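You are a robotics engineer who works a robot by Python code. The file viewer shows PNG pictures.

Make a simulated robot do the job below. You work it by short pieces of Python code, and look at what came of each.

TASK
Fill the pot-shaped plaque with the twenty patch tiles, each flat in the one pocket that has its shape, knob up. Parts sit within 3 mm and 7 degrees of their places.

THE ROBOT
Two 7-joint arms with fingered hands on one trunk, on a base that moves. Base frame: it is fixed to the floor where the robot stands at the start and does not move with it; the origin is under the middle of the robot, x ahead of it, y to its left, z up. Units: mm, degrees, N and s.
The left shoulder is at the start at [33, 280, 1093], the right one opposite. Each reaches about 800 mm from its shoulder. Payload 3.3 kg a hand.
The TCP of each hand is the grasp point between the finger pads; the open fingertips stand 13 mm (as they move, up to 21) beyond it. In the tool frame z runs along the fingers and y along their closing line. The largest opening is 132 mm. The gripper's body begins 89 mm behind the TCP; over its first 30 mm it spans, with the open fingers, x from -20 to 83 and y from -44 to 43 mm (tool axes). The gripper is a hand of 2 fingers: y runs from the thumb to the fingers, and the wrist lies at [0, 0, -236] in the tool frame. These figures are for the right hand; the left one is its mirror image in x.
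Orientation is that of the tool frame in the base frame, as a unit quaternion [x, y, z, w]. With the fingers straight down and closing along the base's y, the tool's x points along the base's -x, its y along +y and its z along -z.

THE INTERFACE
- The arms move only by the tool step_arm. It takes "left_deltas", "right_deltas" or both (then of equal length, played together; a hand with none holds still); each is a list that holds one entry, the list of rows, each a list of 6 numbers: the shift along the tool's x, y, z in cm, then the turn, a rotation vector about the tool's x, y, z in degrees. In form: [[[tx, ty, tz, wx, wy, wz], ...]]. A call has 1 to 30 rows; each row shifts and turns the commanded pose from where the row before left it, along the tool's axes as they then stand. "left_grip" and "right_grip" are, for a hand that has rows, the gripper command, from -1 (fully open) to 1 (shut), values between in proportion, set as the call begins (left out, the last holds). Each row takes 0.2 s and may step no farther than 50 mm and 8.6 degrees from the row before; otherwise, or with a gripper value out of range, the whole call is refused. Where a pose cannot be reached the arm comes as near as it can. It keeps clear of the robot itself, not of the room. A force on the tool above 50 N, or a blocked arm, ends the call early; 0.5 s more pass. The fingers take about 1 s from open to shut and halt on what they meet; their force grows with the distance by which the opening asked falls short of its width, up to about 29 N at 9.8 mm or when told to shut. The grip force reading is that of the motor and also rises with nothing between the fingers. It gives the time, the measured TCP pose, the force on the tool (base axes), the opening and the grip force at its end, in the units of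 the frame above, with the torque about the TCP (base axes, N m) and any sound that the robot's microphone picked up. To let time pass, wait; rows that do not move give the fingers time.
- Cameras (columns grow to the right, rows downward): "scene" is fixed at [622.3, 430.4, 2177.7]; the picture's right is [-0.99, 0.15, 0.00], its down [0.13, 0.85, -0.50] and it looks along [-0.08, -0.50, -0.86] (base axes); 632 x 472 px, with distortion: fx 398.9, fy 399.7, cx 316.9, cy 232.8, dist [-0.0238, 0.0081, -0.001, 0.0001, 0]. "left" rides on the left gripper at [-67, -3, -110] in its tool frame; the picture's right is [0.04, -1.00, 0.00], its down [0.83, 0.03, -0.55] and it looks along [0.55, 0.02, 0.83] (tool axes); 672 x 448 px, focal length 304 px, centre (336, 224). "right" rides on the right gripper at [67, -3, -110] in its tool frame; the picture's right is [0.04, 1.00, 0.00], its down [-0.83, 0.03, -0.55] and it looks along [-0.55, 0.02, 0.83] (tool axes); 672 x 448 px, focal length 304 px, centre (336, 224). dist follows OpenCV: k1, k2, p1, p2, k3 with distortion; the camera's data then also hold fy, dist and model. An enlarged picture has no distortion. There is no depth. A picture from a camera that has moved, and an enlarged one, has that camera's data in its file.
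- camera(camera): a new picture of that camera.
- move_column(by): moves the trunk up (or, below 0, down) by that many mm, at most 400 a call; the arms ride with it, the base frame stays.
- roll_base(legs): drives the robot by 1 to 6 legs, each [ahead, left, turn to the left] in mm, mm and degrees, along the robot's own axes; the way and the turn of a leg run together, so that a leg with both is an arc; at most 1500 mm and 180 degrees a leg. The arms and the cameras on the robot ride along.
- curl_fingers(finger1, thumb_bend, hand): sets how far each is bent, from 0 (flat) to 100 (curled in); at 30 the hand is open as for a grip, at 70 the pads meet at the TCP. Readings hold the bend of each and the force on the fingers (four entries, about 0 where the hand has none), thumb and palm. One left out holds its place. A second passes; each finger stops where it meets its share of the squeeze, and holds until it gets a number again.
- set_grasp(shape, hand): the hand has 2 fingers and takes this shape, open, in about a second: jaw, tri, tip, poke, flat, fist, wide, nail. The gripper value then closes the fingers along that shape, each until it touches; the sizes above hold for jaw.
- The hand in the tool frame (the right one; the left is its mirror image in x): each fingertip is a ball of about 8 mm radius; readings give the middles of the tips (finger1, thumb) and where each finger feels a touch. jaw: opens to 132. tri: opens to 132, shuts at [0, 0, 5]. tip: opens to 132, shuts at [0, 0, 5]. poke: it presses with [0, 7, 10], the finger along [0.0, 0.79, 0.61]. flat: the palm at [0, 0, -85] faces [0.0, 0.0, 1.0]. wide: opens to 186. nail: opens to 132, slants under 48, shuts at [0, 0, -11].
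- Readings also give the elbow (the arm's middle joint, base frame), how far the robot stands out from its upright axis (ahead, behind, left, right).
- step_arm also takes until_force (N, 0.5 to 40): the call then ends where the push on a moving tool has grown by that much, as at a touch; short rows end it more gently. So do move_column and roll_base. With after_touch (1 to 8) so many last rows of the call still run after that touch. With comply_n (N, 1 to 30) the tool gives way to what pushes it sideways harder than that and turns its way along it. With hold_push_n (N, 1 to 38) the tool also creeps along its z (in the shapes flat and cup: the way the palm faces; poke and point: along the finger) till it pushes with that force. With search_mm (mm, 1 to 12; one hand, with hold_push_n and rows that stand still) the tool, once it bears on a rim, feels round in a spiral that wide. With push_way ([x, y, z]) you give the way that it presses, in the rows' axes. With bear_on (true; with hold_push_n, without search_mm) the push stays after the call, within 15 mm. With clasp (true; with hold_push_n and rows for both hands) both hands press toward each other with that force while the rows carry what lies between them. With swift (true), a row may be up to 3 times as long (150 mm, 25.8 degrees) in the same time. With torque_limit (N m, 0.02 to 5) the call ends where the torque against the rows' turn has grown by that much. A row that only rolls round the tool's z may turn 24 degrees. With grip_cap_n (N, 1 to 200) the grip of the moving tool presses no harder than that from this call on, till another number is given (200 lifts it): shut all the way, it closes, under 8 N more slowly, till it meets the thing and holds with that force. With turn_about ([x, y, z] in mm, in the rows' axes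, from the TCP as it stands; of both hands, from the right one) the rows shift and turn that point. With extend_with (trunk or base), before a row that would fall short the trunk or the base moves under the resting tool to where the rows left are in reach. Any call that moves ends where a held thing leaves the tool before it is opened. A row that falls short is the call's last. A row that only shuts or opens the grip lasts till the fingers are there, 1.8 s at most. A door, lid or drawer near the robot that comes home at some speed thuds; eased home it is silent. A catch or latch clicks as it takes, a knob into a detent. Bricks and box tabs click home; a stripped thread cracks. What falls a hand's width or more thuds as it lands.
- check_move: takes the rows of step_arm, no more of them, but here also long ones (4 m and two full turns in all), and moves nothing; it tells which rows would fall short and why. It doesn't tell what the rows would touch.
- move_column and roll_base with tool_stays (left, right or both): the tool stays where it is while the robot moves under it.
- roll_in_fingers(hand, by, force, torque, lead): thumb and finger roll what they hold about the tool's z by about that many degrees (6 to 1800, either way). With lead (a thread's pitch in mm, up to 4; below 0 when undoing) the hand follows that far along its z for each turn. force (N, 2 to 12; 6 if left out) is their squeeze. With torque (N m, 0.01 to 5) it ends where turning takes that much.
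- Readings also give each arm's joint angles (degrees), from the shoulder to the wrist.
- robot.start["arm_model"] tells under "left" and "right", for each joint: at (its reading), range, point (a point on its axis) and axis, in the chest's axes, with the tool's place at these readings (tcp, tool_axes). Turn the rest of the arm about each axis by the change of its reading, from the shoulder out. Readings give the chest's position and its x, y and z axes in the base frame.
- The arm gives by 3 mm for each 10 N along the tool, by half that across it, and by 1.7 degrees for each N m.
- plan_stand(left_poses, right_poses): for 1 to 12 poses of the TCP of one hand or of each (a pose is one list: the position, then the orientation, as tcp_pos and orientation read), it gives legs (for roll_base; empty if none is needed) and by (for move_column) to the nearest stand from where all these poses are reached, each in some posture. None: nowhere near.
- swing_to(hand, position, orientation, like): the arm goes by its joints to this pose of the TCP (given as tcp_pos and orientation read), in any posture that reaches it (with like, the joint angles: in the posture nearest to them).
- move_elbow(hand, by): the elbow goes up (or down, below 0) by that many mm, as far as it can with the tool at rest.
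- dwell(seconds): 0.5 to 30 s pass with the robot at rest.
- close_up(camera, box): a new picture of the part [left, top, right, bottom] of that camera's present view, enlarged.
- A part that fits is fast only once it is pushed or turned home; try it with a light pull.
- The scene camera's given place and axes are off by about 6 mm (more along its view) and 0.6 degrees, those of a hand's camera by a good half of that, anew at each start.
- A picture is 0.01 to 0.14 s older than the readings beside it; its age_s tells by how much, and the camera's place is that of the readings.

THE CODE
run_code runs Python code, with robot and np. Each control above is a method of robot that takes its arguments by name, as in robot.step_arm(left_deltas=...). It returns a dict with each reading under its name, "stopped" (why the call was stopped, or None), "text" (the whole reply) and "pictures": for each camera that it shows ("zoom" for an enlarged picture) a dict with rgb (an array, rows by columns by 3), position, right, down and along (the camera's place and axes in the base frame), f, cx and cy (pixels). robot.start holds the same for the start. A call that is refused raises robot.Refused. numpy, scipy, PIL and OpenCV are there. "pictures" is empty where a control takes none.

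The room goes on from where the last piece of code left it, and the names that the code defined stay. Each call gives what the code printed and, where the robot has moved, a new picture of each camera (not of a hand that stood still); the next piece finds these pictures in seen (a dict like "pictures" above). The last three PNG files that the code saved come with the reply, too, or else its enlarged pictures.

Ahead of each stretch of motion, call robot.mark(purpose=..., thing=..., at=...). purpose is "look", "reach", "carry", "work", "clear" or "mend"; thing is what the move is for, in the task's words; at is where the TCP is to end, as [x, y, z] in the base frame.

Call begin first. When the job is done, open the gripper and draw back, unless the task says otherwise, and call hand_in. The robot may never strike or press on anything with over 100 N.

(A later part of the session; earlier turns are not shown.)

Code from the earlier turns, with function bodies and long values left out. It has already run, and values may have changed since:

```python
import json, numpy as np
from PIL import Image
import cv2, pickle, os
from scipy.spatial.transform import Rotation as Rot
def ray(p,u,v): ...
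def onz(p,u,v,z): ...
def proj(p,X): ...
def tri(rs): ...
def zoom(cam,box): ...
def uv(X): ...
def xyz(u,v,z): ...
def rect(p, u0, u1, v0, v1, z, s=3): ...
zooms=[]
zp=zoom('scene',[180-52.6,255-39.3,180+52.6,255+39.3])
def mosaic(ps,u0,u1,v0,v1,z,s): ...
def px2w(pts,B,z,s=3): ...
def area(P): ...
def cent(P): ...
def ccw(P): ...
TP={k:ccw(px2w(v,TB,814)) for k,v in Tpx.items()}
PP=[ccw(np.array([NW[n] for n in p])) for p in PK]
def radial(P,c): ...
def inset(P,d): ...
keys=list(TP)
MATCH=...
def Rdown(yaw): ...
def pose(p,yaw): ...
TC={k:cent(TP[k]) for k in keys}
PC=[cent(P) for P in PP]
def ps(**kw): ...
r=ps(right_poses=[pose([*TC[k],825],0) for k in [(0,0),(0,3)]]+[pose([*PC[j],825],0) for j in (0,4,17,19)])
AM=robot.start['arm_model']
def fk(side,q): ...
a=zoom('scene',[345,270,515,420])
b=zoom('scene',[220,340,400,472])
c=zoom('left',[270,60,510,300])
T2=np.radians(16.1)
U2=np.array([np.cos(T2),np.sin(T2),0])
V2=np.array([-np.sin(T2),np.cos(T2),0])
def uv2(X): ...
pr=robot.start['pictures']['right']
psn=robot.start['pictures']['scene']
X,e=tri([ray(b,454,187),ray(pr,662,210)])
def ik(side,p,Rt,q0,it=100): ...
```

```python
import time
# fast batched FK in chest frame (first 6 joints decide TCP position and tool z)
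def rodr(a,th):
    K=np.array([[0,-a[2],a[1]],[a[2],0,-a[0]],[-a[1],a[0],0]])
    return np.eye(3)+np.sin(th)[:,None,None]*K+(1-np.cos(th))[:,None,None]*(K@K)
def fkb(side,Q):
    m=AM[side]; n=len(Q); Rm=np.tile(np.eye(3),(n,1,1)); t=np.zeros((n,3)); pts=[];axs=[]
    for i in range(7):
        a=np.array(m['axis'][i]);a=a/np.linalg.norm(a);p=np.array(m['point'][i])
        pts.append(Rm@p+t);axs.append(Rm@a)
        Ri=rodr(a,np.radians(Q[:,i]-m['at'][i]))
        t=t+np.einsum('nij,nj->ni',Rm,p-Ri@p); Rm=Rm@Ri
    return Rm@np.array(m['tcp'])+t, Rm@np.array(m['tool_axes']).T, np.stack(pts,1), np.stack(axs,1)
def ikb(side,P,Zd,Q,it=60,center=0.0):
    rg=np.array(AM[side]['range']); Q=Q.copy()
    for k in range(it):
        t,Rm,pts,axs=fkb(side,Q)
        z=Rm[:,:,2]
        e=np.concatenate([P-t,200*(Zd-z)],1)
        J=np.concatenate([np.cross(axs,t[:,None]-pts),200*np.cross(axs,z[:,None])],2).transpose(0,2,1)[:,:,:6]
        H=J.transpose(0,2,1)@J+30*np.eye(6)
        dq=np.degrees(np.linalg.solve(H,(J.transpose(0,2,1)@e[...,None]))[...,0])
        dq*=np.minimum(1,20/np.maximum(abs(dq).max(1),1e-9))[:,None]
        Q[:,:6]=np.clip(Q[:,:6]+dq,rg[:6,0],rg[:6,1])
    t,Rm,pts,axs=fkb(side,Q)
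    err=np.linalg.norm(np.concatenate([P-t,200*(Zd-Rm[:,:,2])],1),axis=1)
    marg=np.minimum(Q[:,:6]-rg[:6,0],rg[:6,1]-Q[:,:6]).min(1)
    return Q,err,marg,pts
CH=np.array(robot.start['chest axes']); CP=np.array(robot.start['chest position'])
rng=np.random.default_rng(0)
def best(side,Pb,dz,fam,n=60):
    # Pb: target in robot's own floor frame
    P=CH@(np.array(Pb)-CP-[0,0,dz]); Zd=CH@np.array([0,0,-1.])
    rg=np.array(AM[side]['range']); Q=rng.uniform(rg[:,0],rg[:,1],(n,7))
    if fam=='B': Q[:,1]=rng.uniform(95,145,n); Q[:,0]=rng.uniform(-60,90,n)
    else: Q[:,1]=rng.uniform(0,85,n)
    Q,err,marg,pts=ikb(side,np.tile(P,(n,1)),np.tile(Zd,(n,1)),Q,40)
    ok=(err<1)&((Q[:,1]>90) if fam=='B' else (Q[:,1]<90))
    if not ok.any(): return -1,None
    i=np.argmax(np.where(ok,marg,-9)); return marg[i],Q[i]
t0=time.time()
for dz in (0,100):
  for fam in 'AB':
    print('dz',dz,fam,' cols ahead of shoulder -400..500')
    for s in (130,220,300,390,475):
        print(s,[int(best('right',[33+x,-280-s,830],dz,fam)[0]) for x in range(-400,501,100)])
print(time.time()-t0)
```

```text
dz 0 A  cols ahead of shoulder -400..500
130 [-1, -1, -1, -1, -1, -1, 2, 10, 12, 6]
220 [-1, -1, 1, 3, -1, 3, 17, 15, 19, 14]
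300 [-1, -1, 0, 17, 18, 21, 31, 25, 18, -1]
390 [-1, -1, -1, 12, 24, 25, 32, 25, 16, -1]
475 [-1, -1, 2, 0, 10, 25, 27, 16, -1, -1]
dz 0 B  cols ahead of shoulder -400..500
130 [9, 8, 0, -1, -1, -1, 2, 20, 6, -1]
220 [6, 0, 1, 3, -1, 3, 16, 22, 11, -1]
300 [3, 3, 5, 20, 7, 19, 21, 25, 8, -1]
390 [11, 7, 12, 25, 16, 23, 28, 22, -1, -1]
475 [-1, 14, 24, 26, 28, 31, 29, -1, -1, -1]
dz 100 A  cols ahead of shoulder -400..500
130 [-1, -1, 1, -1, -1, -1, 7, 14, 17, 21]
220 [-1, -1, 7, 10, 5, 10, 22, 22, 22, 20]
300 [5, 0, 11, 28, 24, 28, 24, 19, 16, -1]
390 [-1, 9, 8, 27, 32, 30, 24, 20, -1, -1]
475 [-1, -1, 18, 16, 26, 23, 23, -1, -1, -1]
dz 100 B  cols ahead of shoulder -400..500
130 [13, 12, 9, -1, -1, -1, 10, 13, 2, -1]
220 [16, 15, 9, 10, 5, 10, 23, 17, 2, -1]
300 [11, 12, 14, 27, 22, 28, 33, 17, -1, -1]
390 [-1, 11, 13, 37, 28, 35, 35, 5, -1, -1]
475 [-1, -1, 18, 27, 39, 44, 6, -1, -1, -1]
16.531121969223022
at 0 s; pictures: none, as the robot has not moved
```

```python
def w2(u,v,z=0): return U2*u+V2*v+np.array([0,0,z])
def stand(vs,hd=75,ub=243):
    # shoulder at v'=vs ; returns base xy and world heading
    h=np.radians(hd); vb=vs+280*np.cos(h)-33*np.sin(h)
    return w2(ub,vb)[:2], hd+16.1
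def torobot(P,st):
    (b,h)=st; Rz=Rot.from_euler('z',-h,degrees=True)
    return Rz.apply(np.array(P,float)-np.r_[b,0])
def rows_from(p0,R0,poses):
    rows=[];p,R_=np.array(p0,float),R0
    for (q,Rq) in poses:
        d=R_.inv().apply(np.array(q)-p)/10; w=np.degrees((R_.inv()*Rq).as_rotvec())
        rows.append([float(x) for x in np.r_[d,w]]); p,R_=np.array(q,float),Rq
    return rows
p0=np.array(robot.start['right_tcp_pos']);R0=Rot.from_quat(robot.start['right_orientation'])
for dz in (0,60,120):
    st=stand(-600)
    seq=[(0,3),(1,2),(1,3),(0,0)]
    poses=[]
    for k in seq:
        for P in (TC[k],PC[MATCH[k][0]]):
            poses.append((torobot([*P,830-dz],st),Rdown(0)))
    r=robot.check_move(right_deltas=[rows_from(p0,R0,poses)])
    print(dz,[p[0] for p in poses]);print(r['text'])
print(r.keys())
for dz in (60,120):
  for k in seq:
    for P in (TC[k],PC[MATCH[k][0]]):
        Pb=torobot([*P,830],st); print(dz,k,Pb,*best('right',Pb,dz,'A',100))
```

```text
0 [array([ 297. , -349.6,  830. ]), array([   9.7, -678. ,  830. ]), array([ 402.4, -405.3,  830. ]), array([  11.6, -771.8,  830. ]), array([ 375.6, -323.6,  830. ]), array([   2. , -580.5,  830. ]), array([ 376.3, -593.6,  830. ]), array([  -0.1, -627.3,  830. ])]
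right hand would fall short: row 2, 3, 4, 5, 6, 7, 8 (row 2: joint 3, 5 at its end (1 is at the shoulder); short by 344.0 mm and 0.0 degrees; another posture of the arm reaches the last pose; with extend_with the robot looks for a place from which the rows are in reach)
right fingertips at the last pose, as now bent (base frame): [[-2.0, -552.0, 825.0], [-2.0, -700.0, 825.0]]
60 [array([ 297. , -349.6,  770. ]), array([   9.7, -678. ,  770. ]), array([ 402.4, -405.3,  770. ]), array([  11.6, -771.8,  770. ]), array([ 375.6, -323.6,  770. ]), array([   2. , -580.5,  770. ]), array([ 376.3, -593.6,  770. ]), array([  -0.1, -627.3,  770. ])]
right hand would fall short: row 2, 3, 4, 5, 6, 7, 8 (row 2: joint 5 at its end (1 is at the shoulder); short by 319.0 mm and 0.0 degrees; another posture of the arm reaches the last pose; with extend_with the robot looks for a place from which the rows are in reach)
right fingertips at the last pose, as now bent (base frame): [[-2.0, -552.0, 765.0], [-2.0, -700.0, 765.0]]
120 [array([ 297. , -349.6,  710. ]), array([   9.7, -678. ,  710. ]), array([ 402.4, -405.3,  710. ]), array([  11.6, -771.8,  710. ]), array([ 375.6, -323.6,  710. ]), array([   2. , -580.5,  710. ]), array([ 376.3, -593.6,  710. ]), array([  -0.1, -627.3,  710. ])]
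every row is in reach
right fingertips at the last pose, as now bent (base frame): [[-1.0, -552.0, 705.0], [-2.0, -700.0, 705.0]]
dict_keys(['stopped', 'text', 'every row is in reach', 'right fingertips at the last pose, as now bent (base frame)', 'pictures'])
60 (0, 3) [ 297.  -349.6  830. ] 6.94681726729695 [ 125.6   52.2 -140.1  129.7  -59.9    0.3   99.6]
60 (0, 3) [   9.7 -678.   830. ] 31.618550079021517 [136.2  58.5  88.2  94.8  52.4  17.9 -91.3]
60 (1, 2) [ 402.4 -405.3  830. ] 14.135956232311486 [ 116.5   48.6 -132.9   95.7  -63.5   12.4 -168. ]
60 (1, 2) [  11.6 -771.8  830. ] 16.87754427769319 [135.4  76.9  85.1  48.5  67.1  30.   21.7]
60 (1, 3) [ 375.6 -323.6  830. ] 19.505972954185125 [ 115.    42.6 -127.5  109.7  -63.7    7.3  -14.2]
60 (1, 3) [   2.  -580.5  830. ] 20.90327565282837 [ 146.9   50.9   85.7  123.1   40.3    6.3 -102.4]
60 (0, 0) [ 376.3 -593.6  830. ] 19.276949706611248 [ 113.    24.4  127.7   70.8   50.4   30.7 -156.6]
60 (0, 0) [  -0.1 -627.3  830. ] 33.187154468483754 [136.8  54.6  86.9 110.   50.7  11.2  28.5]
120 (0, 3) [ 297.  -349.6  830. ] 16.513248632720433 [  99.1   57.2 -119.1  122.9  -67.5  -10.5  -41.5]
120 (0, 3) [   9.7 -678.   830. ] 39.137440220137194 [ 130.9   65.5  101.2   90.5   44.1   14.2 -151. ]
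120 (1, 2) [ 402.4 -405.3  830. ] 20.92164721516987 [ 102.9   48.9 -126.1   90.3  -60.9    5.9  -30.2]
120 (1, 2) [  11.6 -771.8  830. ] 35.459406957995185 [ 129.9   81.6  105.9   49.8   48.5   34.9 -124.1]
120 (1, 3) [ 375.6 -323.6  830. ] 21.53340985280407 [ 101.5   42.9 -122.3  103.9  -62.5   -0.6  -43.7]
120 (1, 3) [   2.  -580.5  830. ] 27.502555623423092 [112.4  57.4 106.5 116.3  56.5  -4.5  -3.2]
120 (0, 0) [ 376.3 -593.6  830. ] 22.34239497178931 [  97.1   24.4  122.2   59.5   61.7   19.1 -127. ]
120 (0, 0) [  -0.1 -627.3  830. ] 38.891940310629224 [130.1  62.2 100.2 105.1  44.5   5.5 -15.5]
at 0 s; pictures: scene
```

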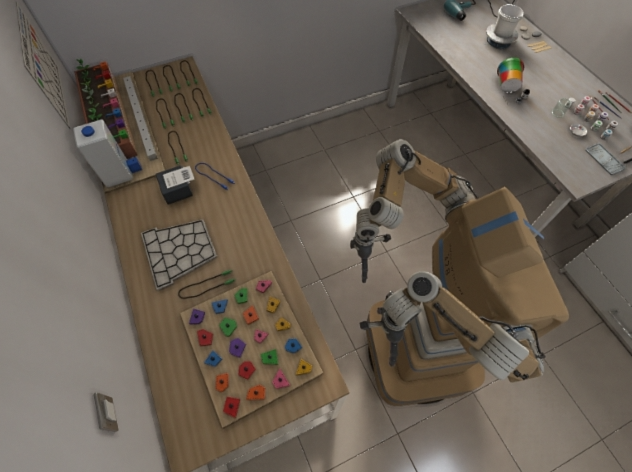

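```python
def feas(poses):
    r=robot.check_move(right_deltas=[rows_from(p0,R0,poses)])
    return 'every row is in reach' in r['text'], r['text']
def pairpath(k,st,dz):
    a=TC[k];b=PC[MATCH[k][0]]
    pts=[[*a,880],[*a,815],[*a,855],[*b,850],[*b,805],[*b,850],[*a,870]]
    return [(torobot(np.array(P)-[0,0,dz],st),Rdown(0)) for P in pts]
t0=time.time()
order=sorted(keys)
res={}
for dz in (120,160):
    for vs in (-600,-520,-440):
        st=stand(vs)
        o=[feas(pairpath(k,st,dz))[0] for k in order]
        res[dz,vs]=o
        print(dz,vs,' '.join(''.join('#' if x else '.' for x in o[i*4:i*4+4]) for i in range(5)),round(time.time()-t0))
```

```text
120 -600 #### #### .### ...# .... 11
120 -520 ###. ##.# #### .### ...# 23
120 -440 .... ##.. #### ##.# .#.# 35
160 -600 #### ##.# .### ...# .... 47
160 -520 #.## ##.# #### .### ...# 58
160 -440 .... ##.. #### ##.# .#.. 71
at 0 s; pictures: scene
```

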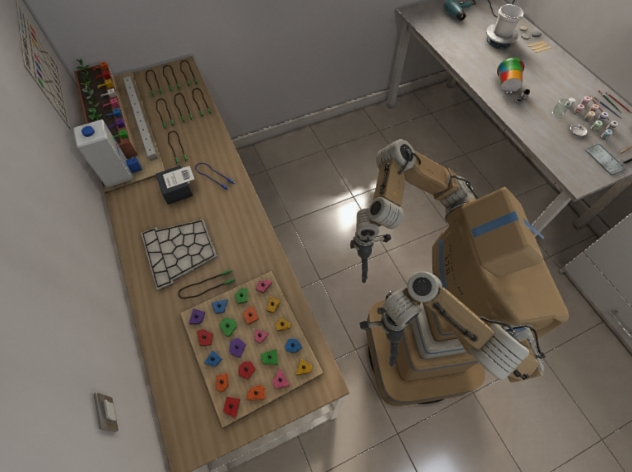

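```python
def best2(Pb,dz,sg,n=40):
    side='right'
    P=CH@(np.array(Pb)-CP-[0,0,dz]); Zd=CH@np.array([0,0,-1.])
    rg=np.array(AM[side]['range']); Q=rng.uniform(rg[:,0],rg[:,1],(n,7))
    Q[:,0]=rng.uniform(-30,160,n);Q[:,1]=rng.uniform(0,100,n); Q[:,2]=sg*rng.uniform(60,140,n); Q[:,4]=sg*rng.uniform(30,80,n); Q[:,5]=rng.uniform(0,70,n)
    Q,err,marg,pts=ikb(side,np.tile(P,(n,1)),np.tile(Zd,(n,1)),Q,30)
    ok=(err<1)&(Q[:,4]*sg>0)
    if not ok.any(): return -1,None,None
    i=np.argmax(np.where(ok,marg,-9)); return marg[i],Q[i],CH.T@pts[i,3]+CP+[0,0,dz]
st=stand(-600)
for dz in (80,120):
  for nm,P in [('t03',TC[0,3]),('t13',TC[1,3]),('t12',TC[1,2]),('t33',TC[3,3]),('t10',TC[1,0]),('p4',PC[4]),('p0',PC[0]),('p19',PC[19]),('p17',PC[17]),('p10',PC[10])]:
    Pb=torobot([*P,830],st)
    for sg in (-1,1):
        m,q,el=best2(Pb,dz,sg); print(dz,nm,Pb[:2],sg,int(m),q[:6] if q is not None else None,el)
```

```text
80 t03 [ 297.  -349.6] -1 15 [ 111.1   57.1 -124.4  127.5  -68.7   -4.2] [ 207.8 -512.2 1210.6]
80 t03 [ 297.  -349.6] 1 3 [118.1 -19.7 135.1 128.3  47.9  -1.8] [ 297.2 -200.9 1270.6]
80 t13 [ 375.6 -323.6] -1 20 [ 110.6   42.8 -126.   108.1  -63.3    4.5] [ 257.4 -461.4 1223.5]
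80 t13 [ 375.6 -323.6] 1 3 [120.  -19.3 143.1 110.3  41.7  10.1] [ 294.7 -200.3 1276.6]
80 t12 [ 402.4 -405.3] -1 18 [ 110.6   49.6 -128.    93.9  -64.4    9.2] [ 235.2 -487.7 1216. ]
80 t12 [ 402.4 -405.3] 1 13 [114.   -7.4 133.6  96.7  47.5  15.7] [ 313.3 -263.1 1255.6]
80 t33 [ 533.7 -272.5] -1 17 [  97.9    7.4 -129.5   38.2  -66.9   32.6] [ 325.4 -296.2 1176.2]
80 t33 [ 533.7 -272.5] 1 14 [ 96.7  -8.7 126.7  35.   69.8  30.9] [ 325.  -258.9 1171.1]
80 t10 [ 454.7 -568.2] -1 9 [  93.9   35.5 -137.4   22.2  -68.1   42.9] [ 281.5 -434.1 1153. ]
80 t10 [ 454.7 -568.2] 1 11 [ 96.   31.2 135.8  28.   65.4  41.5] [ 272.9 -448.  1162.3]
80 p4 [  11.6 -771.8] -1 38 [ 42.4 108.2 -99.7  59.1 -39.8  39.7] [ -10.8 -565.8 1219.9]
80 p4 [  11.6 -771.8] 1 28 [141.7  77.   89.   52.8  55.6  34.4] [  58.3 -570.5 1201.2]
80 p0 [ 201.8 -720.7] -1 36 [-23.2 110.3 -31.5  69.7 -35.6  35.2] [  94.1 -558.7 1239.4]
80 p0 [ 201.8 -720.7] 1 29 [113.6  51.4 117.3  64.4  54.4  28.7] [ 190.2 -523.6 1215.8]
80 p19 [   2.  -580.5] -1 17 [  18.1  129.5 -100.5  122.4   -6.3    5.8] [ -12.7 -522.9 1329.7]
80 p19 [   2.  -580.5] 1 23 [121.9  53.8  94.4 120.5  58.1   0.8] [ 165.9 -532.  1241.3]
80 p17 [ 118.4 -551.9] -1 19 [ 65.5 117.2 -87.5 124.7 -64.2  -2.3] [ -61.2 -552.4 1224.4]
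80 p17 [ 118.4 -551.9] 1 19 [109.2  30.3 106.1 124.7  62.8  -2. ] [ 264.3 -450.9 1228.7]
80 p10 [  99.8 -651.8] -1 29 [ 40.1 117.3 -81.6 100.8 -45.6  14.2] [ -28.  -552.1 1262.3]
80 p10 [  99.8 -651.8] 1 40 [129.6  48.1 106.5 101.1  42.5  15.1] [ 179.  -515.4 1268.4]
120 t03 [ 297.  -349.6] -1 19 [ 103.1   55.8 -125.   123.1  -64.    -9.9] [ 216.3 -508.3 1226.4]
120 t03 [ 297.  -349.6] 1 4 [111.  -18.1 137.7 124.   45.8  -7.1] [ 309.3 -208.1 1277.1]
120 t13 [ 375.6 -323.6] -1 18 [  99.2   43.8 -118.5  103.5  -65.1   -1.7] [ 260.9 -464.1 1221.1]
120 t13 [ 375.6 -323.6] 1 2 [111.2 -20.4 140.1 106.1  44.    5. ] [ 306.  -195.9 1276.2]
120 t12 [ 402.4 -405.3] -1 20 [ 100.9   49.7 -122.5   89.8  -63.1    4.8] [ 240.3 -486.9 1223.7]
120 t12 [ 402.4 -405.3] 1 15 [106.   -7.7 131.8  92.4  49.6  10.8] [ 321.9 -262.2 1256.8]
120 t33 [ 533.7 -272.5] -1 17 [  90.2    3.3 -129.9   26.2  -66.1   33.4] [ 323.6 -275.8 1176.8]
120 t33 [ 533.7 -272.5] 1 17 [ 89.8  -4.7 129.4  24.8  66.8  33.4] [ 323.4 -278.1 1175. ]
120 t10 [ 454.7 -568.2] -1 7 [  87.7   34.2 -139.9   20.1  -59.2   46.1] [ 280.7 -429.2 1165.2]
120 t10 [ 454.7 -568.2] 1 2 [ 90.7  32.2 145.   26.9  56.   44.1] [ 269.6 -449.2 1177.1]
120 p4 [  11.6 -771.8] -1 44 [  15.7  102.5 -101.9   60.1   -0.6   42.1] [  20.  -570.7 1246.7]
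120 p4 [  11.6 -771.8] 1 35 [129.6  81.6 106.1  49.8  48.7  34.8] [  50.7 -572.5 1215.6]
120 p0 [ 201.8 -720.7] -1 28 [-37.8 101.2  -8.   61.9 -46.6  29. ] [  89.  -566.9 1233.4]
120 p0 [ 201.8 -720.7] 1 24 [100.5  53.1 123.   57.3  58.2  23.3] [ 189.7 -527.7 1216. ]
120 p19 [   2.  -580.5] -1 25 [  21.6  121.6 -104.1  118.6   -5.8    1.5] [ -13.1 -542.9 1333.3]
120 p19 [   2.  -580.5] 1 27 [113.1  57.5 106.3 116.4  55.9  -4.4] [ 161.8 -540.6 1249.7]
120 p17 [ 118.4 -551.9] -1 23 [  72.1  113.3 -100.6  120.5  -59.3   -7.5] [ -51.8 -559.  1240.4]
120 p17 [ 118.4 -551.9] 1 23 [103.3  32.9 115.  120.4  59.6  -7.5] [ 262.6 -460.1 1239.7]
120 p10 [  99.8 -651.8] -1 35 [ 50.9 111.7 -92.4  96.7 -46.    9.9] [ -27.3 -561.5 1266.8]
120 p10 [  99.8 -651.8] 1 33 [112.6  49.9 113.7  96.1  50.7   8.3] [ 195.9 -519.7 1256.5]
at 0 s; pictures: none, as the robot has not moved
```

```python
def rectw(p,x0,x1,y0,y1,z,s=1):
    H=int((x1-x0)*s);W=int((y1-y0)*s)
    xx=x1-(np.arange(H)+.5)/s; yy=y1-(np.arange(W)+.5)/s
    X=np.stack([xx[:,None]+0*yy[None],0*xx[:,None]+yy[None],np.full((H,W),z)],-1)
    q=proj(p,X.reshape(-1,3)).reshape(H,W,2).astype(np.float32)
    return cv2.remap(p['rgb'],q[...,0],q[...,1],cv2.INTER_CUBIC)
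ims=[]
for p in (a,c):
    im=rectw(p,-350,350,-350,350,200,1).copy()
    cv2.circle(im,(350,347),280,(255,0,0),1); cv2.rectangle(im,(100,97),(600,597),(0,255,0),1)
    ims.append(im)
Image.fromarray(np.hstack(ims)).save('base.png')
for pt,z in [((575,198),750),((397,8),750),((390,105),0),((515,250),0)]: print(onz(psn,*pt,z))
d=zoom('right',[380,70,672,260])
Image.fromarray(d['rgb']).save('shelf.png')
```

```text
[-653.2 -397.4  750. ]
[ -238.6 -1917.4   750. ]
[ -304.6 -1878.8     0. ]
[-764.  -519.8    0. ]
at 0 s; pictures: base.png, shelf.png
```

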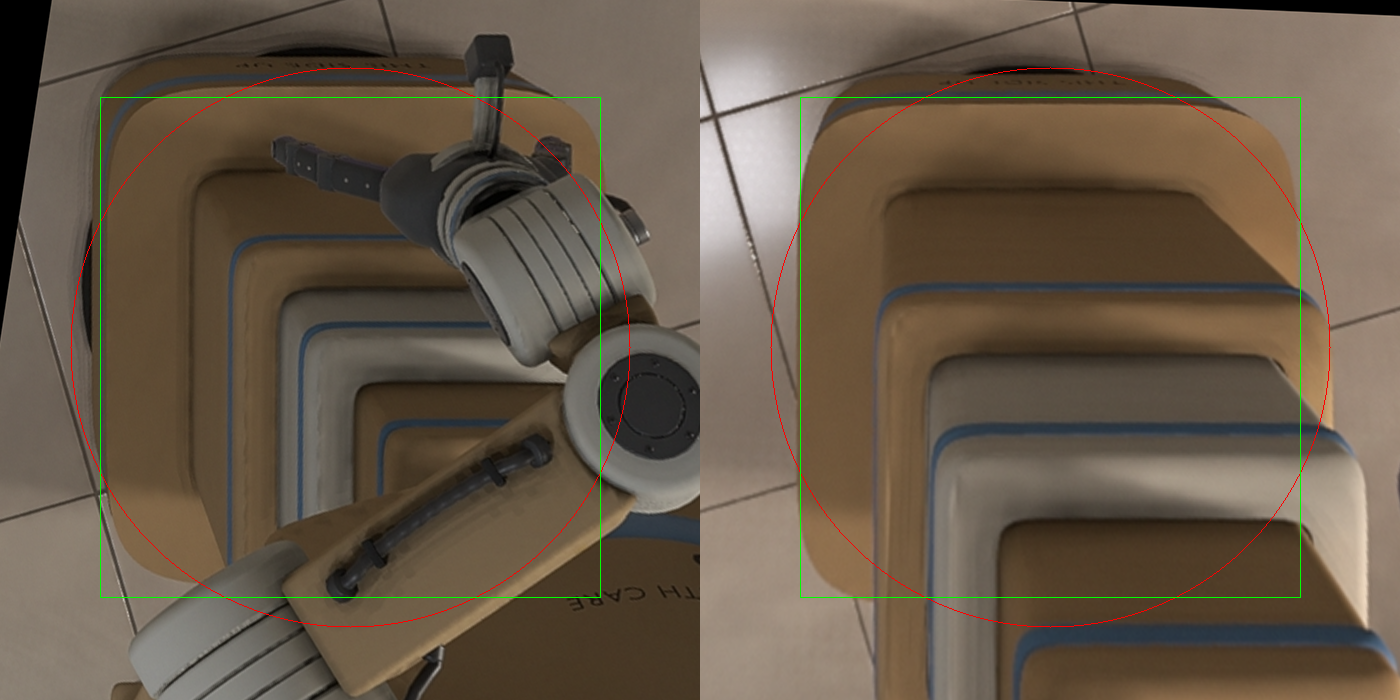

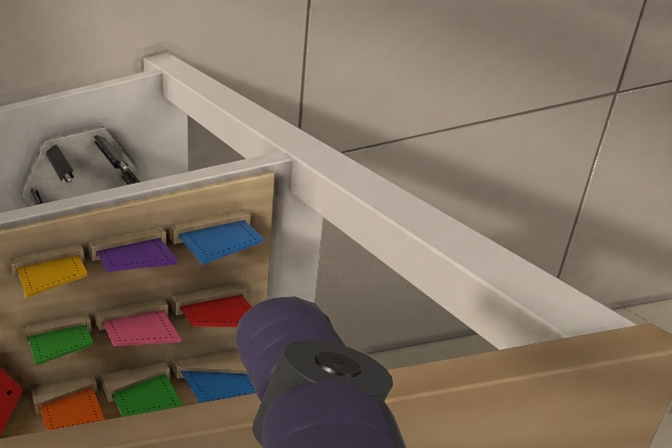

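```python
LOG=[]
def show(r,side='right'):
    print('t',r['time_s'],'stop',r['stopped'],'pos',r[side+'_tcp_pos'],'q',r[side+'_orientation'],'F',r[side+'_ft_force'],'open',r[side+'_opening'],'grip',r[side+'_grasp_force'])
    print('   J',r[side+'_joint angles'],'base',r.get('robot x, y, heading'),'chest',r.get('chest position'))
def leg_to(cur,xy,hd):
    th=np.radians((hd-cur[2]+180)%360-180)
    D=Rot.from_euler('z',-cur[2],degrees=True).apply([xy[0]-cur[0],xy[1]-cur[1],0])
    s=1 if abs(th)<1e-6 else np.sin(th/2)/(th/2)
    D=Rot.from_euler('z',-th/2).apply(D)/s
    return [float(D[0]),float(D[1]),float(np.degrees(th))]
robot.mark(purpose='reach',thing='green patch tile',at=[float(TC[0,2][0]),float(TC[0,2][1]),825.0])
r=robot.move_column(by=110); show(r)
xy,hd=stand(-600,75,195)
lg=leg_to(r['robot x, y, heading'],xy,hd); print(lg,xy,hd)
r=robot.roll_base(legs=[lg]); print(r['text']); print(uv2(np.array(r['robot x, y, heading'][:2])))
```

```text
t 1.9 stop None pos [386.0, -137.3, 1084.0] q [0.0, 1.0, 0.0, -0.001] F [0.2, -0.4, 0.2] open 131.9 grip 0.1
   J [129.9, 10.9, -104.9, 89.7, -83.8, 37.6, 75.9] base [3.0, -0.0, -0.4] chest [9.7, -0.4, 1202.4]
[-117.39222136430165, -647.9146728548657, 91.5] [ 342.5 -483.4] 91.1
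time_s: 6.5
left_tcp_pos: [174.2, -109.6, 1182.7]
left_orientation: [0.729, -0.685, 0.0, 0.001]
left_ft_force: [0.1, 0.1, 0.5]
left_torque: [0.02, 0.0, -0.05]
left_opening: 132.0
left_grasp_force: 0.0
left_shape: jaw
left_bend: [30.0, 30.0]
left_finger forces: [0.0, 0.0, 0.1, 0.0, 0.0, 0.1]
left_fingertips: [[-0.3, 73.8, 5.4], [-0.2, -74.8, 5.0]]
left_joint angles: [150.9, 4.1, -125.1, 80.5, -77.9, 62.5, -116.4]
left_elbow: [62.7, -308.3, 1446.9]
right_tcp_pos: [465.4, -84.6, 1084.5]
right_orientation: [0.729, -0.684, 0.0, 0.001]
right_ft_force: [-0.2, 0.5, 0.4]
right_torque: [-0.02, 0.02, 0.01]
right_opening: 131.9
right_grasp_force: 0.1
right_shape: jaw
right_bend: [30.0, 30.0]
right_finger forces: [0.0, 0.0, 0.0, 0.0, 0.0, 0.0]
right_fingertips: [[0.1, 74.7, 5.1], [0.4, -74.4, 5.5]]
right_joint angles: [129.9, 10.9, -104.9, 89.8, -83.9, 37.7, 75.8]
right_elbow: [645.0, -200.2, 1381.2]
trunk travel left (down, up): [-485.0, 276.0]
robot x, y, heading: [354.5, -478.6, 93.7]
stands out: [470.0, 290.0, 347.0, 371.0]
chest position: [352.3, -467.3, 1202.3]
chest axes: [[-0.065, 0.9975, -0.027], [-0.9979, -0.065, 0.0003], [-0.0015, 0.027, 0.9996]]
cut short: leg 1
[ 207.9 -558.1]
at 7 s; pictures: scene, right, left
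```

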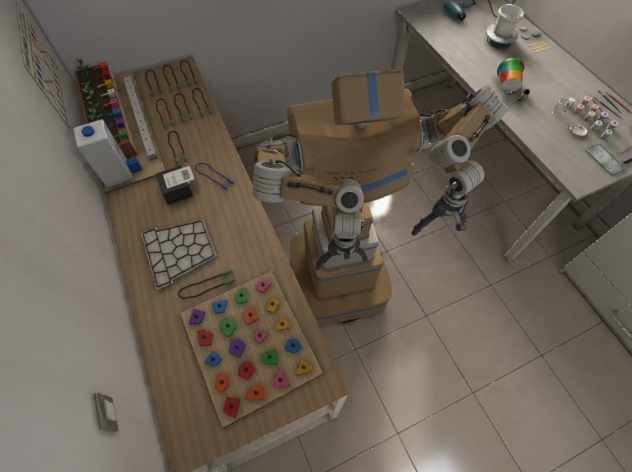

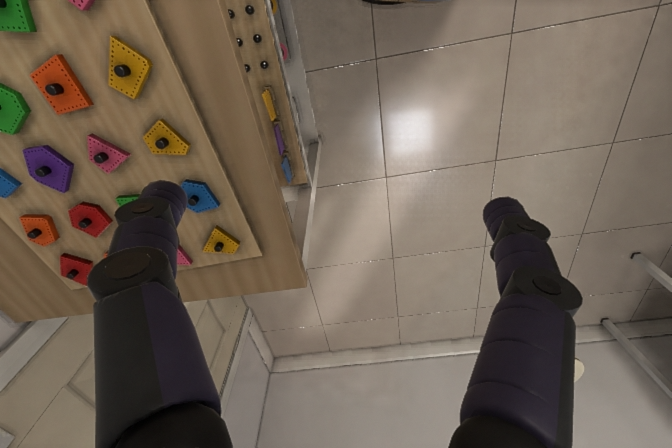

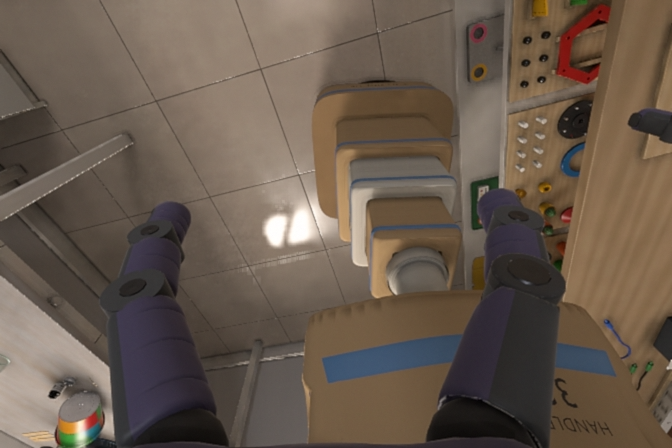

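```python
print(r['stopped'], {k:v for k,v in r.items() if k in ('cut short',)})
last=r
g=zoom('left',[380,50,560,170]); Image.fromarray(g['rgb']).save('gap.png')
print({a_:b_ for a_,b_ in g.items() if a_!='rgb'})
g2=zoom('right',[240,0,480,160]); Image.fromarray(g2['rgb']).save('gap2.png')
g3=zoom('scene',[260,220,400,330]); Image.fromarray(g3['rgb']).save('gap3.png')
```

```text
None {'cut short': 'leg 1'}
{'position': array([ 173. ,  -42.5, 1291.9]), 'right': array([1., 0., 0.]), 'down': array([ 0. , -0.8,  0.6]), 'along': array([ 0. , -0.6, -0.8]), 'f': 1136.7, 'cx': -164.3, 'cy': 649.6, 'age_s': 0.038}
at 7 s; pictures: gap.png, gap2.png, gap3.png
```

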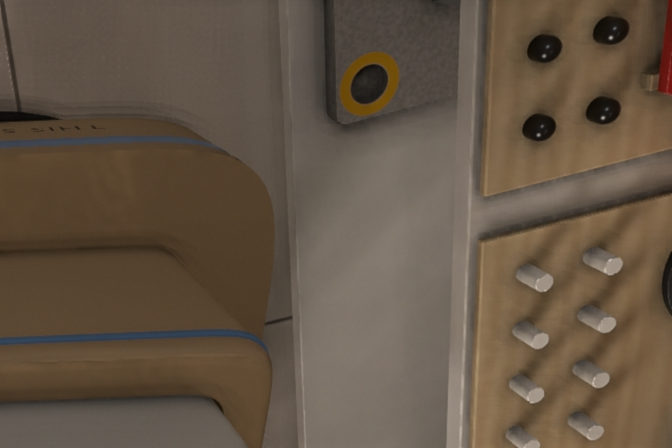

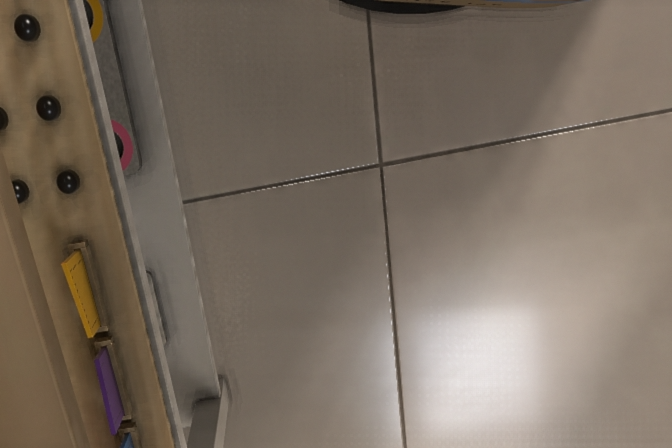

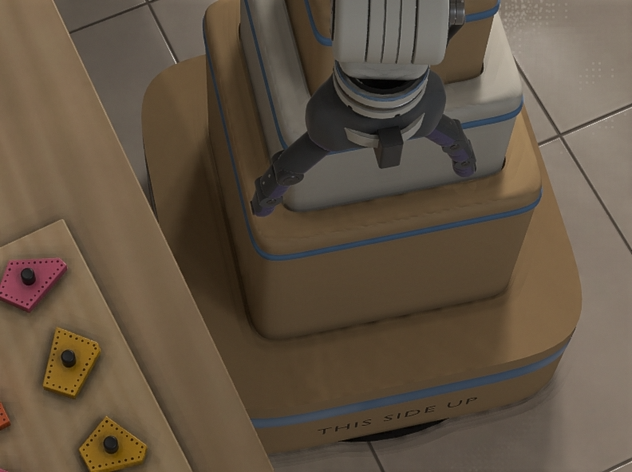

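```python
def uz(p,px):
    o,d=ray(p,*px); return np.array([o@U2,o[2]]),np.array([d@U2,d[2]])
def isect(A,B):
    t=np.linalg.solve(np.c_[A[1],-B[1]],B[0]-A[0]); return A[0]+t[0]*A[1]
print('low shelf',isect(uz(g,(290,130)),uz(g2,(183,202))),isect(uz(g,(303,440)),uz(g2,(217,375))))
print('mid shelf',isect(uz(g,(455,240)),uz(g2,(137,250))))
print('table top',isect(uz(seen['left'],(592,130)),uz(seen['right'],(268,165))))
for z in (170,200,230): print(z,'base corner',uv2(onz(g,274,215,z)))
```

```text
low shelf [538.1  78.8] [541.9  70.9]
mid shelf [546.5 418.5]
table top [546.5 759.2]
170 base corner [ 491.7 -437.7]
200 base corner [ 482.7 -428.4]
230 base corner [ 473.7 -419. ]
at 7 s; pictures: none, as the robot has not moved
```

```python
cur=last['robot x, y, heading']
lg=leg_to(cur,w2(239,-560)[:2],cur[2]); print(lg)
r=robot.roll_base(legs=[lg]); last=r; show(r); print(r.get('cut short'), uv2(np.array(r['robot x, y, heading'][:2])))
```

```text
[4.864385506532546, -30.80053378779978, 0.0]
t 8.0 stop None pos [494.3, -77.2, 1084.4] q [0.729, -0.684, 0.0, 0.001] F [0.8, -0.7, 0.3] open 131.9 grip 0.0
   J [129.9, 10.9, -104.9, 89.8, -83.9, 37.7, 75.8] base [386.4, -470.4, 93.4] chest [382.1, -461.0, 1203.1]
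None [ 240.8 -559.1]
at 8 s; pictures: scene, right, left
```

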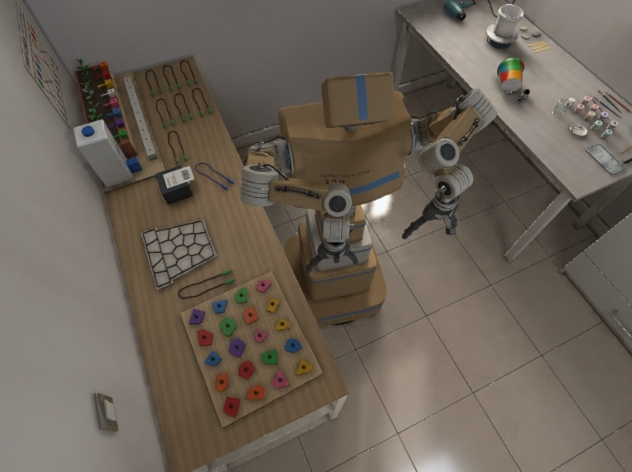

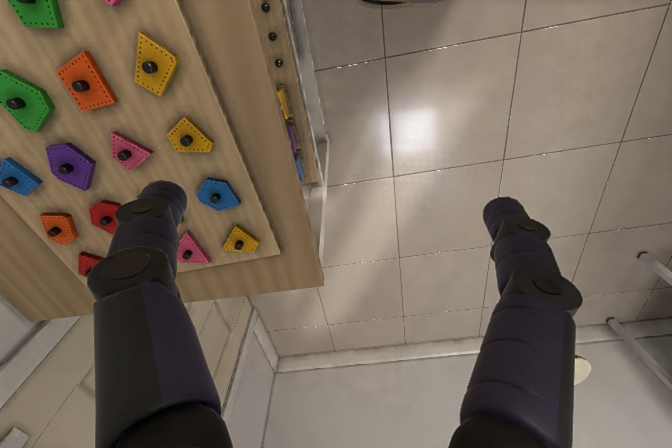

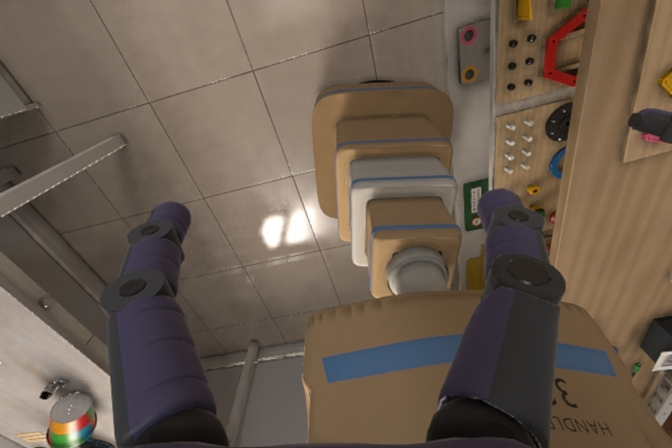

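```python
np.set_printoptions(precision=3,suppress=True,linewidth=160)
def tcp(r): return np.array(r['right_tcp_pos'],float),Rot.from_quat(r['right_orientation'])
def mount(r,p):
    t,R_=tcp(r); return R_.inv().apply(p['position']-t), R_.inv().apply(np.array([p['right'],p['down'],p['along']]))
print(*mount(robot.start,robot.start['pictures']['right']),sep='\n')
print(*mount(last,seen['right']),sep='\n')
t0=time.time()
for i in range(3):
    r=robot.camera(camera='right'); print(r.keys() if i==0 else '', r['pictures']['right']['position'], r['pictures']['right']['along'],time.time()-t0)
print(r['text'])
```

```text
[  66.618    1.    -108.767]
[[ 0.041  0.999  0.   ]
 [-0.832  0.034 -0.553]
 [-0.553  0.023  0.833]]
[  64.038   -3.882 -110.318]
[[ 0.041  0.999  0.002]
 [-0.833  0.035 -0.552]
 [-0.551  0.021  0.834]]
dict_keys(['stopped', 'text', 'taken', 'pictures']) [ 502.4 -140.7 1194.8] [-0.057  0.548 -0.835] 1.100296974182129
 [ 502.4 -140.7 1194.8] [-0.057  0.548 -0.835] 1.7279138565063477
 [ 502.4 -140.7 1194.8] [-0.057  0.548 -0.835] 2.243443727493286
taken
at 8 s; pictures: none, as the robot has not moved
```

```python
print(g2['position'])
VIEWS=[]
def snap(r,tag,boxes=None):
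    p=r['pictures']['right'] if 'right' in r.get('pictures',{}) else robot.camera(camera='right')['pictures']['right']
    v=dict(tag=tag,r={k:x for k,x in r.items() if k not in('pictures',)},full=p,z=[])
    if boxes is None: boxes=[[x,y,x+224,y+149.33] for x in (0,224,448) for y in (0,149.33,298.66)]
    for bx in boxes: v['z'].append(zoom('right',bx))
    VIEWS.append(v); return v
def yaw_of(R_):
    x=R_.apply([-1,0,0]); return np.degrees(np.arctan2(x[1],x[0]))
CMD={}
def set_cmd(r):
    t,R_=tcp(r); CMD['p']=t.copy(); CMD['R']=R_
def smooth(n):
    s=np.arange(1,n+1)/n
    return s
def run(poses,**kw):
    global last
    rows=rows_from(CMD['p'],CMD['R'],poses)
    r=robot.step_arm(right_deltas=[rows],**kw); last=r
    CMD['p']=np.array(poses[-1][0],float); CMD['R']=poses[-1][1]
    t,R_=tcp(r)
    print('t %.1f'%r['time_s'],'stop',r['stopped'],'pos',t,'err',t-CMD['p'],'rot',np.degrees((R_*CMD['R'].inv()).as_rotvec()).round(2),'F',r['right_ft_force'],'open',r['right_opening'],'grip',r['right_grasp_force'],'J',r['right_joint angles'])
    extra=[k for k in r if k not in STD]
    if extra: print({k:r[k] for k in extra})
    return r
STD=set(robot.start.keys())
def line(p1,yaw1,vmax=40,wmax=8.0,nmin=2):
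    p_,R_=CMD['p'],CMD['R']; y0=yaw_of(R_); dy=(yaw1-y0+180)%360-180
    n=max(nmin,int(np.ceil(np.linalg.norm(np.array(p1)-p_)/vmax)),int(np.ceil(abs(dy)/wmax)))
    return [(p_+(np.array(p1)-p_)*s,Rdown(y0+dy*s)) for s in smooth(n)]
snap(last,'stand')
set_cmd(last)
robot.mark(purpose='reach',thing='green patch tile',at=[float(TC[0,2][0]),float(TC[0,2][1]),825.0])
ps_=line([720,-150,960],60)
print(robot.check_move(right_deltas=[rows_from(CMD['p'],CMD['R'],ps_)])['text'])
r=run(ps_,right_grip=0.5); v=snap(r,'a1'); print(*mount(r,v['full']),sep='\n'); print(r['right_fingertips'])
Image.fromarray(v['full']['rgb']).save('f.png')
```

```text
[ 472.1 -148.5 1194.8]
every row is in reach
right fingertips at the last pose, as now bent (base frame): [[657.0, -113.0, 957.0], [785.0, -187.0, 957.0]]
t 9.9 stop None pos [ 723.5 -148.2  958.1] err [ 3.5  1.8 -1.9] rot [-0.02  0.26  0.1 ] F [-0.1, 0.0, -0.4] open 35.7 grip 0.0 J [133.3, 57.1, -129.2, 130.1, -74.2, 14.8, 101.2]
{"right joints allow a turn about the tool's z of": [70.0, -270.0]}
[  65.653   -2.237 -109.048]
[[ 0.041  0.999  0.   ]
 [-0.835  0.035 -0.549]
 [-0.549  0.023  0.836]]
[[0.5, 25.0, 5.6], [0.0, -27.7, 4.8]]
at 10 s; pictures: scene, right, f.png
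```

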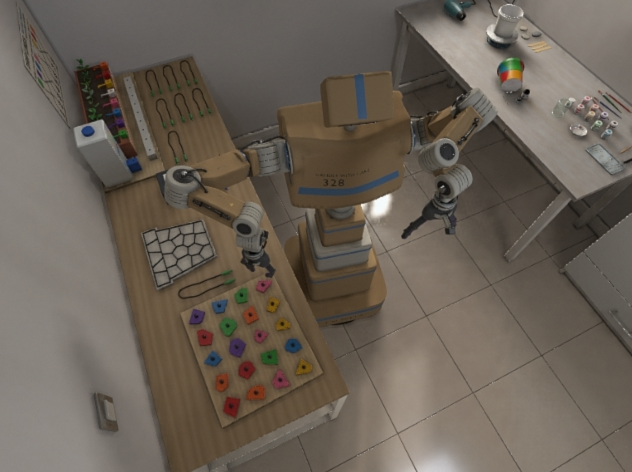

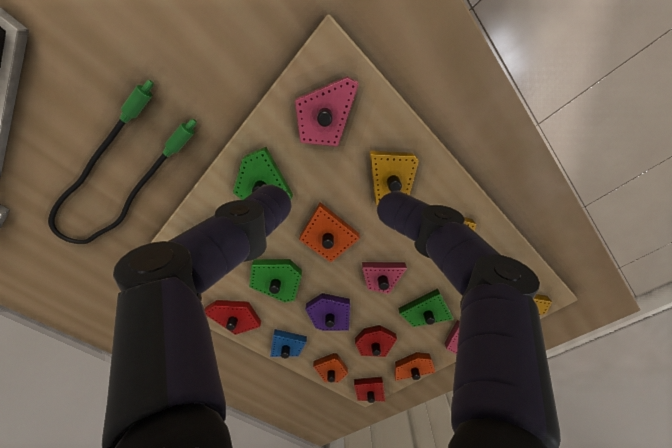

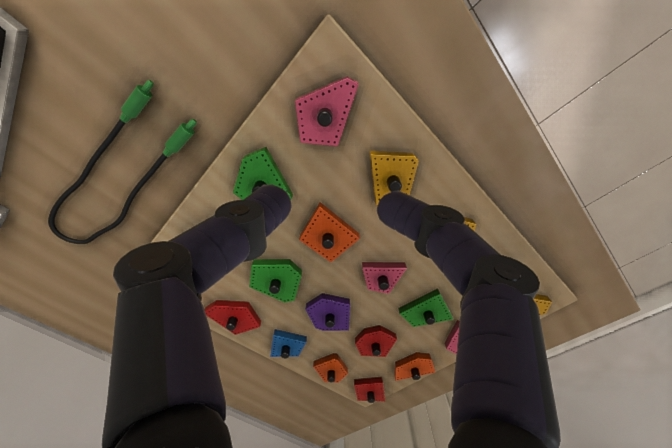

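```python
Image.fromarray(VIEWS[-1]['z'][1]['rgb']).save('a.png')
Image.fromarray(VIEWS[-1]['z'][4]['rgb']).save('b.png')
print({a_:b_ for a_,b_ in VIEWS[-1]['z'][4].items() if a_!='rgb'})
zz=zoom('right',[270,70,382,145]); Image.fromarray(zz['rgb']).save('c.png')
```

```text
{'position': array([ 693.2, -206.2, 1067.3]), 'right': array([-0.887,  0.462,  0.004]), 'down': array([0.389, 0.741, 0.547]), 'along': array([ 0.25 ,  0.487, -0.837]), 'f': 913.0, 'cx': 336.0, 'cy': 224.0, 'age_s': 0.023}
at 10 s; pictures: a.png, b.png, c.png
```

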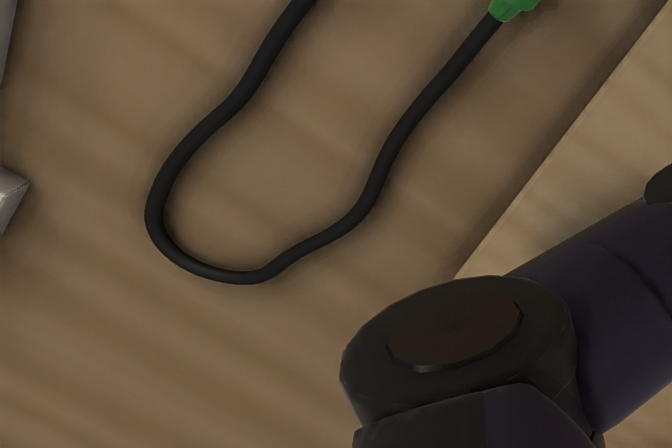

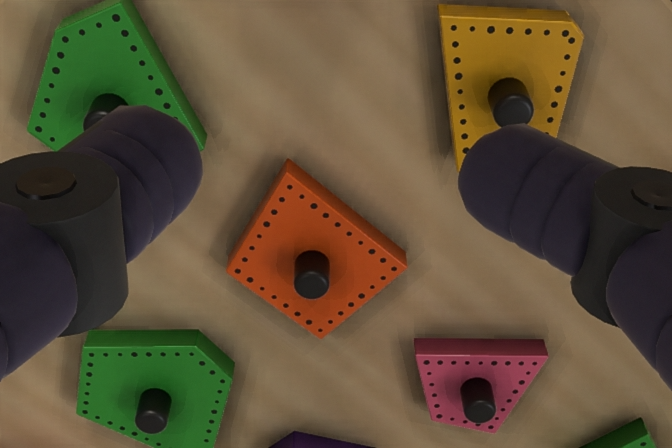

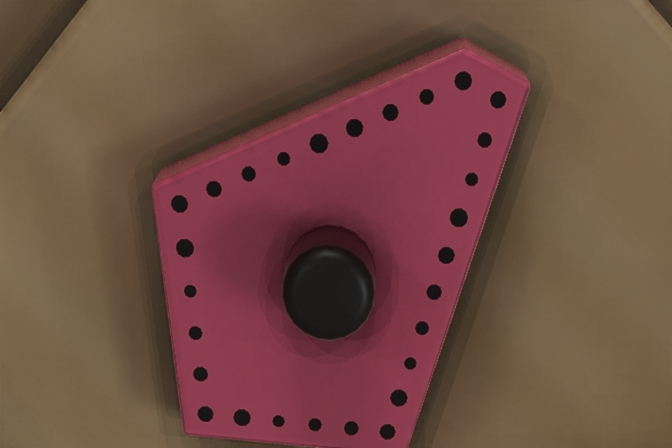

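```python
from scipy import ndimage as ndi
from scipy.spatial import cKDTree
def campose(p):
    Rm=np.array([p['right'],p['down'],p['along']],float); u,s,vt=np.linalg.svd(Rm); return u@vt, np.array(p['position'],float)
def nproj(cam,X):
    Y=(np.asarray(X,float)-cam[1])@cam[0].T; return Y[...,:2]/Y[...,2:3]
def topix(p,n): return n*p['f']+np.array([p['cx']-.5,p['cy']-.5])
def bestpics(pics,cam,X):
    n=nproj(cam,X); return n
def patch(pics,cam,X):
    # sample a set of pictures of one camera at 3D points X; the sharpest picture wins
    n=nproj(cam,X); out=np.zeros(X.shape[:-1]+(3,),np.float32); F=np.zeros(X.shape[:-1],np.float32)
    front=((X-cam[1])@cam[0][2])>10
    for p in sorted(pics,key=lambda p:p['f']):
        q=topix(p,n).astype(np.float32); H,W=p['rgb'].shape[:2]
        m=(q[...,0]>=-.5)&(q[...,1]>=-.5)&(q[...,0]<=W-.5)&(q[...,1]<=H-.5)&front
        if not m.any(): continue
        im=cv2.remap(p['rgb'],q[...,0],q[...,1],cv2.INTER_LINEAR,borderMode=cv2.BORDER_REPLICATE)
        out[m]=im[m];F[m]=p['f']
    return out,F
SP=7; HW=44
gx=(np.arange(2*HW*SP)+.5)/SP-HW
G2=np.stack(np.meshgrid(gx,gx),-1)
def blobs(pics,cam,org,Rt=np.eye(3)):
    X=np.array(org)+G2@Rt[:,:2].T
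    im,F=patch(pics,cam,X)
    if (F>0).mean()<.15: return np.zeros((0,2)),im,F
    ch=cv2.GaussianBlur(im,(0,0),0.8); val=ch.max(2)-0.7*ch.min(2)
    bg=cv2.morphologyEx(val,cv2.MORPH_CLOSE,cv2.getStructuringElement(cv2.MORPH_ELLIPSE,(23,23)))
    d=1-val/np.maximum(bg,1); d[(F==0)|(bg<22)]=0
    lab,n=ndi.label(d>.27); out=[]
    for i,sl in enumerate(ndi.find_objects(lab)):
        m=lab[sl]==i+1; A=m.sum()/SP**2
        if not(.7<A<7): continue
        if d[sl][m].max()<.38: continue
        w=(d[sl]-.22)*m; P=G2[sl]; c=(P*w[...,None]).sum((0,1))/w.sum()
        Q=P[m]-c; ev=np.linalg.eigvalsh(Q.T@Q/len(Q))
        if ev[1]>2.2*ev[0]: continue
        y0,y1,x0,x1=max(sl[0].start-3,0),sl[0].stop+3,max(sl[1].start-3,0),sl[1].stop+3
        if (F[y0:y1,x0:x1]==0).any(): continue
        out.append(c)
    return np.array(out).reshape(-1,2),im,F
def sdist(P,X):
    e=np.roll(P,-1,0)-P; n=np.stack([e[:,1],-e[:,0]],1); n/=np.linalg.norm(n,axis=1)[:,None]
    return ((P*n).sum(1)-np.asarray(X)@n.T)   # inside positive, per edge
scene_pics=zooms+[zp]
camS=campose(zp); ZT=814.0
DOTS={};tiles_im=[]
for k in order:
    b_,im,F=blobs(zooms,camS,[*TC[k],ZT])
    W=b_+TC[k]; dd=sdist(TP[k],W).min(1); ok=(dd>2)&(dd<5)
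    DOTS[k]=W[ok]; print(k,ok.sum(),'inset %.2f %.2f'%(dd[ok].mean(),dd[ok].std()))
    im=im.astype(np.uint8).copy()
    for c in b_[ok]: cv2.circle(im,tuple(((c+HW)*SP).astype(int)),10,(255,255,255),2)
    tiles_im.append(cv2.resize(im,(256,256),interpolation=cv2.INTER_AREA))
Image.fromarray(np.vstack([np.hstack(tiles_im[i*5:i*5+5]) for i in range(4)])).save('a.png')
```

```text
(0, 0) 26 inset 3.20 0.56
(0, 1) 22 inset 3.10 0.24
(0, 2) 23 inset 3.18 0.53
(0, 3) 21 inset 3.24 0.52
(1, 0) 26 inset 3.25 0.44
(1, 1) 31 inset 3.13 0.40
(1, 2) 28 inset 3.21 0.32
(1, 3) 19 inset 3.27 0.33
(2, 0) 26 inset 3.09 0.56
(2, 1) 30 inset 3.09 0.41
(2, 2) 24 inset 3.05 0.29
(2, 3) 25 inset 3.08 0.44
(3, 0) 26 inset 3.28 0.51
(3, 1) 31 inset 3.18 0.44
(3, 2) 30 inset 3.20 0.30
(3, 3) 28 inset 2.97 0.43
(4, 0) 31 inset 3.11 0.41
(4, 1) 29 inset 3.10 0.38
(4, 2) 30 inset 3.14 0.28
(4, 3) 27 inset 3.06 0.37
at 10 s; pictures: a.png
```

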